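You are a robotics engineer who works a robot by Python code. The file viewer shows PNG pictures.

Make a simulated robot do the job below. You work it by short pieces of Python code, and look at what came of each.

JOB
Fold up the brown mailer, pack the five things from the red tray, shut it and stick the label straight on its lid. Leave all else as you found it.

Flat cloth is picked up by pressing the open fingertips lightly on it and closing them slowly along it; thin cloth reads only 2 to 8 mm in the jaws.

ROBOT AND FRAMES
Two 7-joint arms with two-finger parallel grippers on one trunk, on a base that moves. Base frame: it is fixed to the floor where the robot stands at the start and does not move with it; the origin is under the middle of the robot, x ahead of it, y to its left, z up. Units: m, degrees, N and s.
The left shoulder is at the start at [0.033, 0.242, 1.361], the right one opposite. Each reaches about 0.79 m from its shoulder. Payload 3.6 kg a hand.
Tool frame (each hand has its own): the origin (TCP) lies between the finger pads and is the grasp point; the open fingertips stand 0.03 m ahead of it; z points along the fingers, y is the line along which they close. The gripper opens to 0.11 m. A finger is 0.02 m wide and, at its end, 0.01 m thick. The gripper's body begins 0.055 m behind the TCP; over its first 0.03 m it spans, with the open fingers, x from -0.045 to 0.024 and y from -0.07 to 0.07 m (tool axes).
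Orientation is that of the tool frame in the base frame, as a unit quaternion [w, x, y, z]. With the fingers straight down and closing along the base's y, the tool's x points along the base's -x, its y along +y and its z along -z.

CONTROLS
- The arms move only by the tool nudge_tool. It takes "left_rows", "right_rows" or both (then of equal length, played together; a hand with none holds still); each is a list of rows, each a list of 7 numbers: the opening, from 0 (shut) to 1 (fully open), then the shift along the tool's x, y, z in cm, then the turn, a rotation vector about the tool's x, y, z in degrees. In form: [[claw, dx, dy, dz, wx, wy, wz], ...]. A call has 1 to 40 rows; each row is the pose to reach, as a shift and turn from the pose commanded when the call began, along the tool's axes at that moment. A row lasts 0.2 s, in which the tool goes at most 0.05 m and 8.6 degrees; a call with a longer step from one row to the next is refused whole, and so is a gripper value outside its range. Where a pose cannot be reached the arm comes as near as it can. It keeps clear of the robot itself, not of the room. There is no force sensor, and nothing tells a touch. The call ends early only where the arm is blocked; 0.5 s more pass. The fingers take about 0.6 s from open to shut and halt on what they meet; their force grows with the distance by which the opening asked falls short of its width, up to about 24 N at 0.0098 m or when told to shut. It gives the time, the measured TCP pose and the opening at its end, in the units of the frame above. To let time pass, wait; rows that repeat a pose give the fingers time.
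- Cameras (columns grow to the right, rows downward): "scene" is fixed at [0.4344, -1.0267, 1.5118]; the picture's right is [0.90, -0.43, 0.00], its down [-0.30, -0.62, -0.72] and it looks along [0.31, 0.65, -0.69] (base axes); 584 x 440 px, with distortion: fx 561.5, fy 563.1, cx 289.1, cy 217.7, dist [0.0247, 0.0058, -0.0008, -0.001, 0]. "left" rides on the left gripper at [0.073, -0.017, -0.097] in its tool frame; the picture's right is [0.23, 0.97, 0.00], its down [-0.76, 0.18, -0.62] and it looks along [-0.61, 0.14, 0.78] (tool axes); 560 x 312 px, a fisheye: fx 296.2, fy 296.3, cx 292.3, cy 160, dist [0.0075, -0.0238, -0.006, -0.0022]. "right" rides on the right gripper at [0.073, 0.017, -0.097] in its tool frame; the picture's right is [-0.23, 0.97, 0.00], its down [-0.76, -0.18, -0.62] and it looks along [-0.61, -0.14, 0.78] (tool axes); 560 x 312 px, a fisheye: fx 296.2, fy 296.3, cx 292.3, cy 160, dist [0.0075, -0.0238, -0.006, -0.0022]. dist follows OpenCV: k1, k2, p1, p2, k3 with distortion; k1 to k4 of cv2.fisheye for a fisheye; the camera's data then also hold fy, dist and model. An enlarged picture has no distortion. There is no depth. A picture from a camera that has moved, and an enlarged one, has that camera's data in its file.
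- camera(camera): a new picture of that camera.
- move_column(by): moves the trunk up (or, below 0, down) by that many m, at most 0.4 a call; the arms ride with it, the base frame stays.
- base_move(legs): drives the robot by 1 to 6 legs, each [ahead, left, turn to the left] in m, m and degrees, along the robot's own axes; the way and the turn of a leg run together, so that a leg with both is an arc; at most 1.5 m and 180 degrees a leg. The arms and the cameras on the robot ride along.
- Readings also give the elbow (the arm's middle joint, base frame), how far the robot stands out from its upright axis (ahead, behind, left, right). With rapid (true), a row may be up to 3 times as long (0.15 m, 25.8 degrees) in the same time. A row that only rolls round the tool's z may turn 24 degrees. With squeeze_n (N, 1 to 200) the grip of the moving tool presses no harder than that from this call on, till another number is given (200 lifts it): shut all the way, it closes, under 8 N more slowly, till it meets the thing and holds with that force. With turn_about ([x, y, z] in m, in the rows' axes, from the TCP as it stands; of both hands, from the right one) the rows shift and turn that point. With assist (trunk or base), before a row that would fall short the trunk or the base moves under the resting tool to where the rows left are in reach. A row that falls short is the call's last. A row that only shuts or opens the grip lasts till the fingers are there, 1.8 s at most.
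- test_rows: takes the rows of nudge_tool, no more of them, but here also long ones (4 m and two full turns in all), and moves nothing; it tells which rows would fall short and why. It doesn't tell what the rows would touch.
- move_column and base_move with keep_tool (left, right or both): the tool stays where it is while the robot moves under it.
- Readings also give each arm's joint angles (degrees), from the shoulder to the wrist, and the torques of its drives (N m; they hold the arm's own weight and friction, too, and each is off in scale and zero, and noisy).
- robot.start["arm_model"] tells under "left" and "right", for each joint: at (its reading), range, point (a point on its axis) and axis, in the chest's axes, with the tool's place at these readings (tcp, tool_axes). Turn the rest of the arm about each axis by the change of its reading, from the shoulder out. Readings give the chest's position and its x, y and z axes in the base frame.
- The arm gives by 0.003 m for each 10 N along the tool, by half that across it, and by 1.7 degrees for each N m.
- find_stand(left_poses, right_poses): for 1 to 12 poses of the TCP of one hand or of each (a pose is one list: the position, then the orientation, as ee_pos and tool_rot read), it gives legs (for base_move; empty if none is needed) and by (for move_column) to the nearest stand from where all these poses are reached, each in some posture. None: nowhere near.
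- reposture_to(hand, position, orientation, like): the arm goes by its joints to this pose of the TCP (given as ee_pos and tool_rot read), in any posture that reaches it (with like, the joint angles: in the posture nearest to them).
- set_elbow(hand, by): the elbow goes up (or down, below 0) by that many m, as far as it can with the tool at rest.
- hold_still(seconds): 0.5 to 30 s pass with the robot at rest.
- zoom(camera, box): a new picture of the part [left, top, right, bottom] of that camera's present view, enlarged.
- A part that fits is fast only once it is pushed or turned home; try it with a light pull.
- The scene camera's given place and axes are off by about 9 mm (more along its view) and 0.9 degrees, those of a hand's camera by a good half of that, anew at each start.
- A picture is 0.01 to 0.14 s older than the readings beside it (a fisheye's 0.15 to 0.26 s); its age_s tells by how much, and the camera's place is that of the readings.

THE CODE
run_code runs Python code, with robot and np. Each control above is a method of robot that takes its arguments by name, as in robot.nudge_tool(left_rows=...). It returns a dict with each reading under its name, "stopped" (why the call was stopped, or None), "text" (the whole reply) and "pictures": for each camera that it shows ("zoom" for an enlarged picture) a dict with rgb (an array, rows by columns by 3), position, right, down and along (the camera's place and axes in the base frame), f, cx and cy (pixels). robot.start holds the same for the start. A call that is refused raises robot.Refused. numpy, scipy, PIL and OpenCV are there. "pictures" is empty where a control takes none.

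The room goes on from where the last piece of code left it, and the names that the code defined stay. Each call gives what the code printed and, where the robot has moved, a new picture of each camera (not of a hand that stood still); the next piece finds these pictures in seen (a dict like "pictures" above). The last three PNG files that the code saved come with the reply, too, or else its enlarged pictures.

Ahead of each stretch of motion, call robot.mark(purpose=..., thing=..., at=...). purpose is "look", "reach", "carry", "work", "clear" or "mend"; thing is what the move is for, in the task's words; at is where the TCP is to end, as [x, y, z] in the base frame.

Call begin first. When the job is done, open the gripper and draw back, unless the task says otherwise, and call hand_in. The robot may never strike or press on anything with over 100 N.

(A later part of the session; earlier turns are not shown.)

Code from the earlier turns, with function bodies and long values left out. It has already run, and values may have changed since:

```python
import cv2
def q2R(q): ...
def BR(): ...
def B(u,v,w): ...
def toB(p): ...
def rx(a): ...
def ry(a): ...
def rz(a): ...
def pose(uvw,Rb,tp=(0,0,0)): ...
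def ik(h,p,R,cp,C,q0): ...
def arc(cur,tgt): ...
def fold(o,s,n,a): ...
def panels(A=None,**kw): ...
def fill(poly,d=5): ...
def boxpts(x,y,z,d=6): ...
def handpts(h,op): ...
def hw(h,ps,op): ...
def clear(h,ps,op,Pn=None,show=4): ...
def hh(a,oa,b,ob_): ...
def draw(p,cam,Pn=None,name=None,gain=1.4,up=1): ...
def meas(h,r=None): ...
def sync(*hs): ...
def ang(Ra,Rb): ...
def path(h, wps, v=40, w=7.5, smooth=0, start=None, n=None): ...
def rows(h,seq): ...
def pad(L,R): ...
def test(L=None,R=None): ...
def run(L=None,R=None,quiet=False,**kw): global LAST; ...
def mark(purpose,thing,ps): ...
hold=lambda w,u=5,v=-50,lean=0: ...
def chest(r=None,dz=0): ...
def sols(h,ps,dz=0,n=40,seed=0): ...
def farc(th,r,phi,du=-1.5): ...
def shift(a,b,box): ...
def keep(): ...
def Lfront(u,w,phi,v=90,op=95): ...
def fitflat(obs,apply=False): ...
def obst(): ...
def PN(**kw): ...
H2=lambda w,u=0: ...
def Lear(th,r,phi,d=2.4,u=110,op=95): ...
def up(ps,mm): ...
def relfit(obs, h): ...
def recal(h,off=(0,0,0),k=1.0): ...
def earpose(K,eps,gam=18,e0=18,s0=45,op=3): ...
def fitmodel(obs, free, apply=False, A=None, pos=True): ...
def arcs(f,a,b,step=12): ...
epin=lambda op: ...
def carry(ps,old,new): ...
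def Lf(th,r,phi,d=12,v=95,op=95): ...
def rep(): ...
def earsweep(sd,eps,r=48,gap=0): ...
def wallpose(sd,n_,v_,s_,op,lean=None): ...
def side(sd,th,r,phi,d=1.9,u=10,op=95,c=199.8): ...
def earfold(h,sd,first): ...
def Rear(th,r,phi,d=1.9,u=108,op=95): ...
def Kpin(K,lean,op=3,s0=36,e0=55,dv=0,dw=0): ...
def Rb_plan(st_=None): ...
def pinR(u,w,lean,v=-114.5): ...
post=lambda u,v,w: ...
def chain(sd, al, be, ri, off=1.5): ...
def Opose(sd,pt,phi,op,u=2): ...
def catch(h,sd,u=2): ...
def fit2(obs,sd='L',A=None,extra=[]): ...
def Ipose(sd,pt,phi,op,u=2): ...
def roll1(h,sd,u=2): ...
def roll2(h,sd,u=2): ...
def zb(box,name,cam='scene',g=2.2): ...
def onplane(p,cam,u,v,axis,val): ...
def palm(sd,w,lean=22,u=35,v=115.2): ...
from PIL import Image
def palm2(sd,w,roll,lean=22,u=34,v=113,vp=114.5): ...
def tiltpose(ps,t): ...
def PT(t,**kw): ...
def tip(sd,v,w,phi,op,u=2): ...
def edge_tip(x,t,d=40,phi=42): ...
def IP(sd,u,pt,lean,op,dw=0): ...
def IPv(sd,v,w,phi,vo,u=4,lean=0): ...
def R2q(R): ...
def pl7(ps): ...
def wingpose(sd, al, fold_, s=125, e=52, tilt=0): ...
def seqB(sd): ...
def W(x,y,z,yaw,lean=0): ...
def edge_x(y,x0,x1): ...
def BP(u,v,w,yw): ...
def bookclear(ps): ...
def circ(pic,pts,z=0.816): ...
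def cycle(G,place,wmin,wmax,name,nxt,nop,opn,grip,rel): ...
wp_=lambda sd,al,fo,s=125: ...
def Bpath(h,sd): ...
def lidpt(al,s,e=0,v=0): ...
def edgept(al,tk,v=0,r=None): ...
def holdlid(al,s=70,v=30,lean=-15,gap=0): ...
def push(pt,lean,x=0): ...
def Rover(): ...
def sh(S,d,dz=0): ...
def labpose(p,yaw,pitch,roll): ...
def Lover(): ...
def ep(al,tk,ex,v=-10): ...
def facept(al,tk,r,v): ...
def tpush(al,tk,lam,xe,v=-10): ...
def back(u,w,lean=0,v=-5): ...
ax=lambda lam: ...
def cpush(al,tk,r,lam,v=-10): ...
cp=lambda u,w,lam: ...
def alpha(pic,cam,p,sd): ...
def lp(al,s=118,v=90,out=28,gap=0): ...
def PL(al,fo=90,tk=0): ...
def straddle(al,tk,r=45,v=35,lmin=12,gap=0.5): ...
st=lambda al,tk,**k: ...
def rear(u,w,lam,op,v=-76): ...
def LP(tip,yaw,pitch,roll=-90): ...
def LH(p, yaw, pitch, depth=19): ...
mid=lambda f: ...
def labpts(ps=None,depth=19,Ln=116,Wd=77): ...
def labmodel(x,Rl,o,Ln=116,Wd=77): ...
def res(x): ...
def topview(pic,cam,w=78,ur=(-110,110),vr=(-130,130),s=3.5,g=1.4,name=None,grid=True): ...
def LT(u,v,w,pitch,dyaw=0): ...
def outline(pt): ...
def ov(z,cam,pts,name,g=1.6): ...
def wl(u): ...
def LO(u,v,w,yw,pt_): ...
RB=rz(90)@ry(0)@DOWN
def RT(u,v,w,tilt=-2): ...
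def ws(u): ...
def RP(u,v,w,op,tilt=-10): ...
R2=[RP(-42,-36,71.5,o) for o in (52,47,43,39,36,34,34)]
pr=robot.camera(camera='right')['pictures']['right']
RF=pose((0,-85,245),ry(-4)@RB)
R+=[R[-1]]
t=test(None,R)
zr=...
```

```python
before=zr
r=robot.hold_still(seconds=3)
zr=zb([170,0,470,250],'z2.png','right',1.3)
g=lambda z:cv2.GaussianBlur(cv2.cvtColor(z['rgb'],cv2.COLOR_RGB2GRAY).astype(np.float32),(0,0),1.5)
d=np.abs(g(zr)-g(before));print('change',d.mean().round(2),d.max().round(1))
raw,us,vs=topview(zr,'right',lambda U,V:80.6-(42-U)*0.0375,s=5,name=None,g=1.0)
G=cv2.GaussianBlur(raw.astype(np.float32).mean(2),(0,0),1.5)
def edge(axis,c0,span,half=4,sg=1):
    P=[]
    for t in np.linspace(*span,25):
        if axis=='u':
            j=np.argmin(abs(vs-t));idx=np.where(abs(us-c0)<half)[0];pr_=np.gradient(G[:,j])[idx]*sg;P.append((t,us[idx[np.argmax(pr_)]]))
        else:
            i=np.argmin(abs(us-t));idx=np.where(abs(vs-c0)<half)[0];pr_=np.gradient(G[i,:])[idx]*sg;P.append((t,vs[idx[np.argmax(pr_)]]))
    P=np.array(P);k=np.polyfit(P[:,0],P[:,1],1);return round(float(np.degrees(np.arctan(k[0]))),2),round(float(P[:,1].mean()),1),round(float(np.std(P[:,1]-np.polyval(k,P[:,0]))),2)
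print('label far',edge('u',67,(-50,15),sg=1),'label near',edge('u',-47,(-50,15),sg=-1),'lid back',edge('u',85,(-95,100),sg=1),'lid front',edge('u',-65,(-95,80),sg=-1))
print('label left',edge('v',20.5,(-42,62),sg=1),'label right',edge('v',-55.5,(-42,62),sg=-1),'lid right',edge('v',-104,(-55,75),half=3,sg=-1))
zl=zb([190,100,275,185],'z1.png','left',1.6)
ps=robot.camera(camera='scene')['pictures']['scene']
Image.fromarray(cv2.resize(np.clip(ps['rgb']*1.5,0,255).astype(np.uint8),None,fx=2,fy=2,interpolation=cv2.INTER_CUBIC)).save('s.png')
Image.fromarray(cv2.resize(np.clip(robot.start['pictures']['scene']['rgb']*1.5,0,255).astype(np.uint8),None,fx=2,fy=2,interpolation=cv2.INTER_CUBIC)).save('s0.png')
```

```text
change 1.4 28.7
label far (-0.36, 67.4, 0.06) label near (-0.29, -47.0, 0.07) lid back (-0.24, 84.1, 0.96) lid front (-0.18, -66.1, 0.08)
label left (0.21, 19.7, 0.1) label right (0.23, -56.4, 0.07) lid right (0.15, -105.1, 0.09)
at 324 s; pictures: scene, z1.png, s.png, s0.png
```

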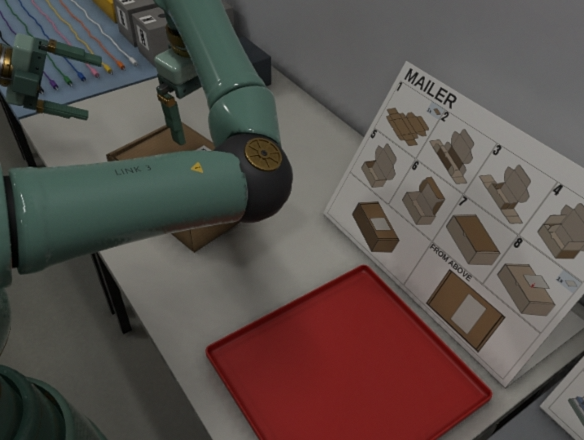

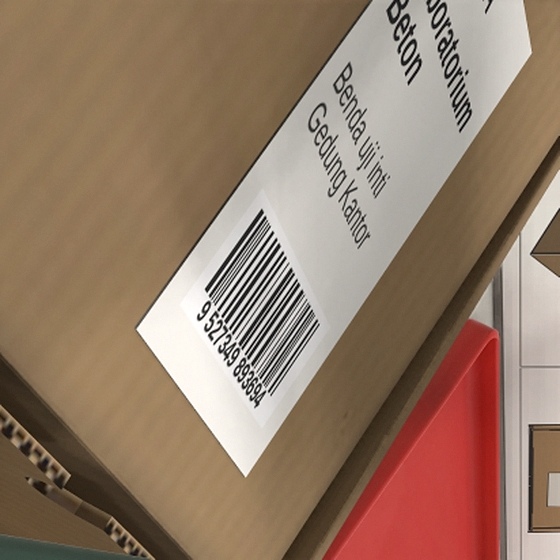

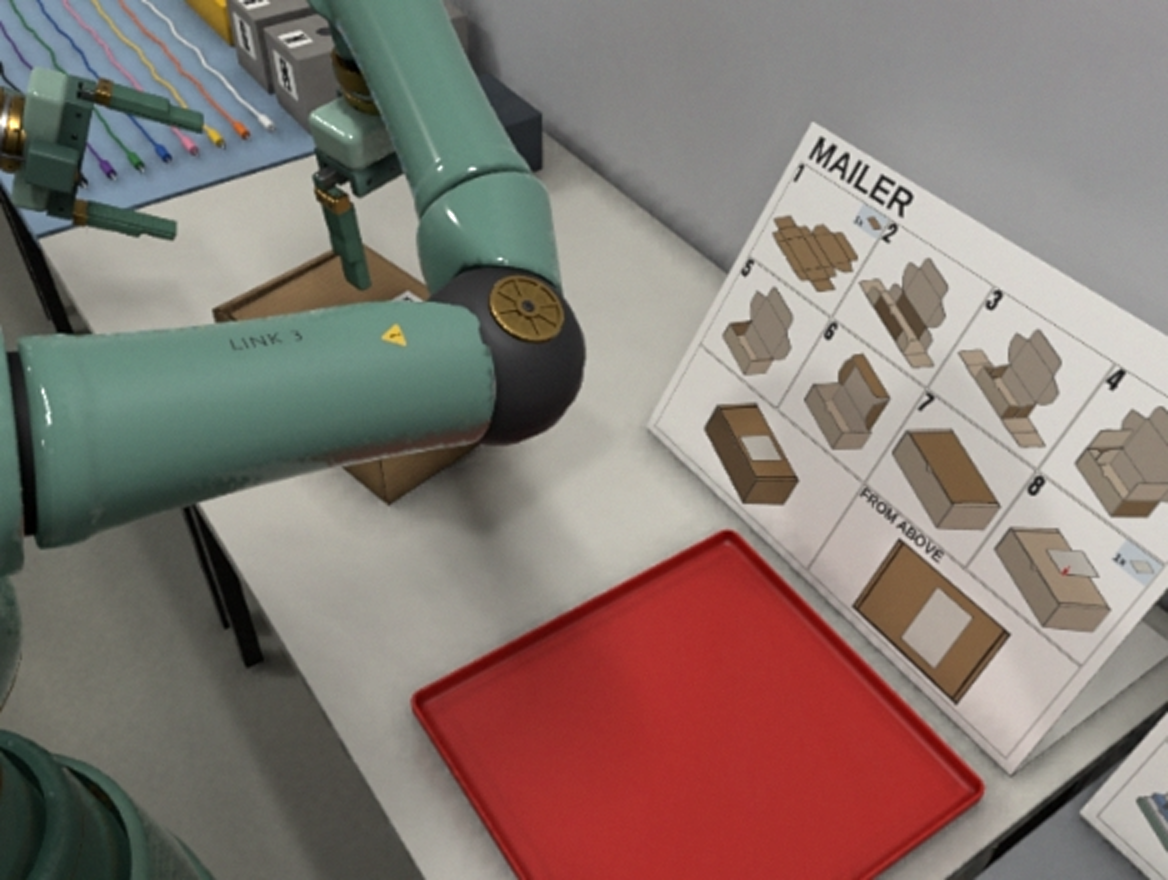

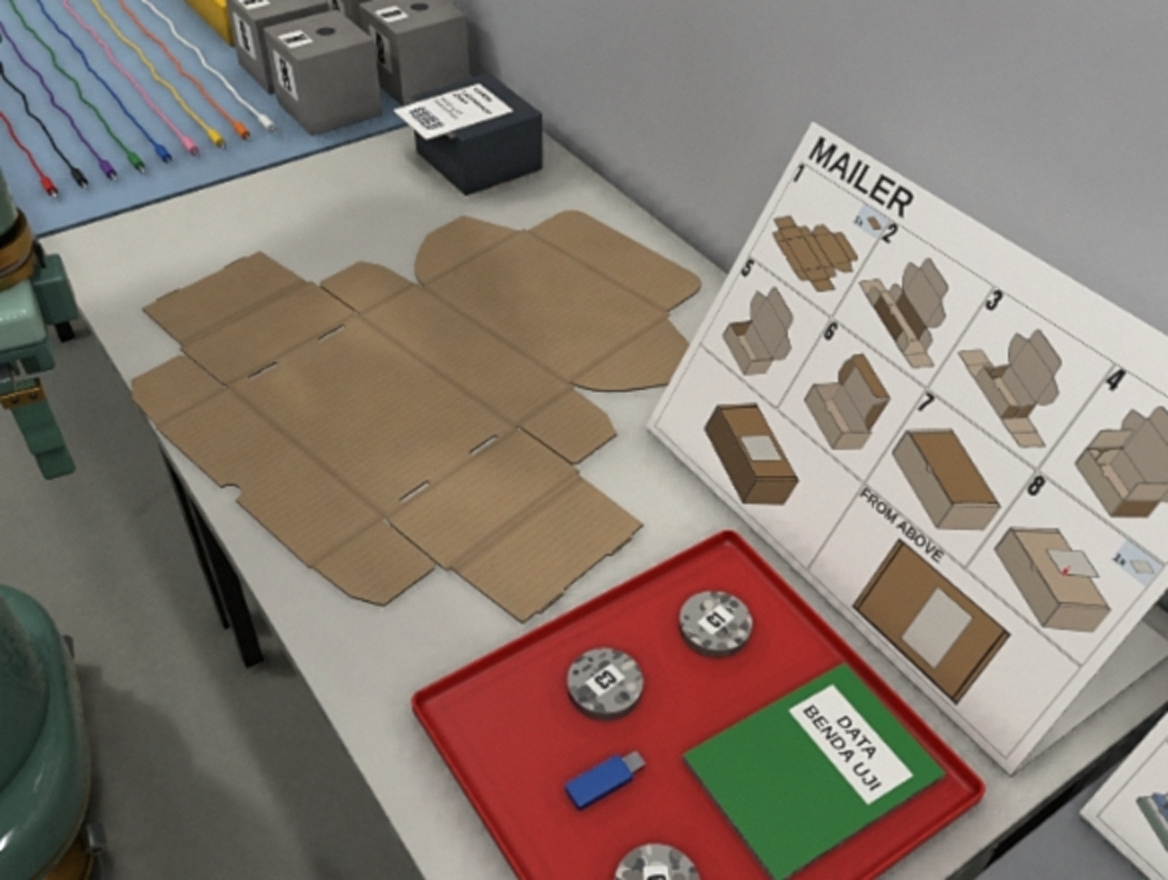

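Request:
hand_in()

```text
Handed in.
```

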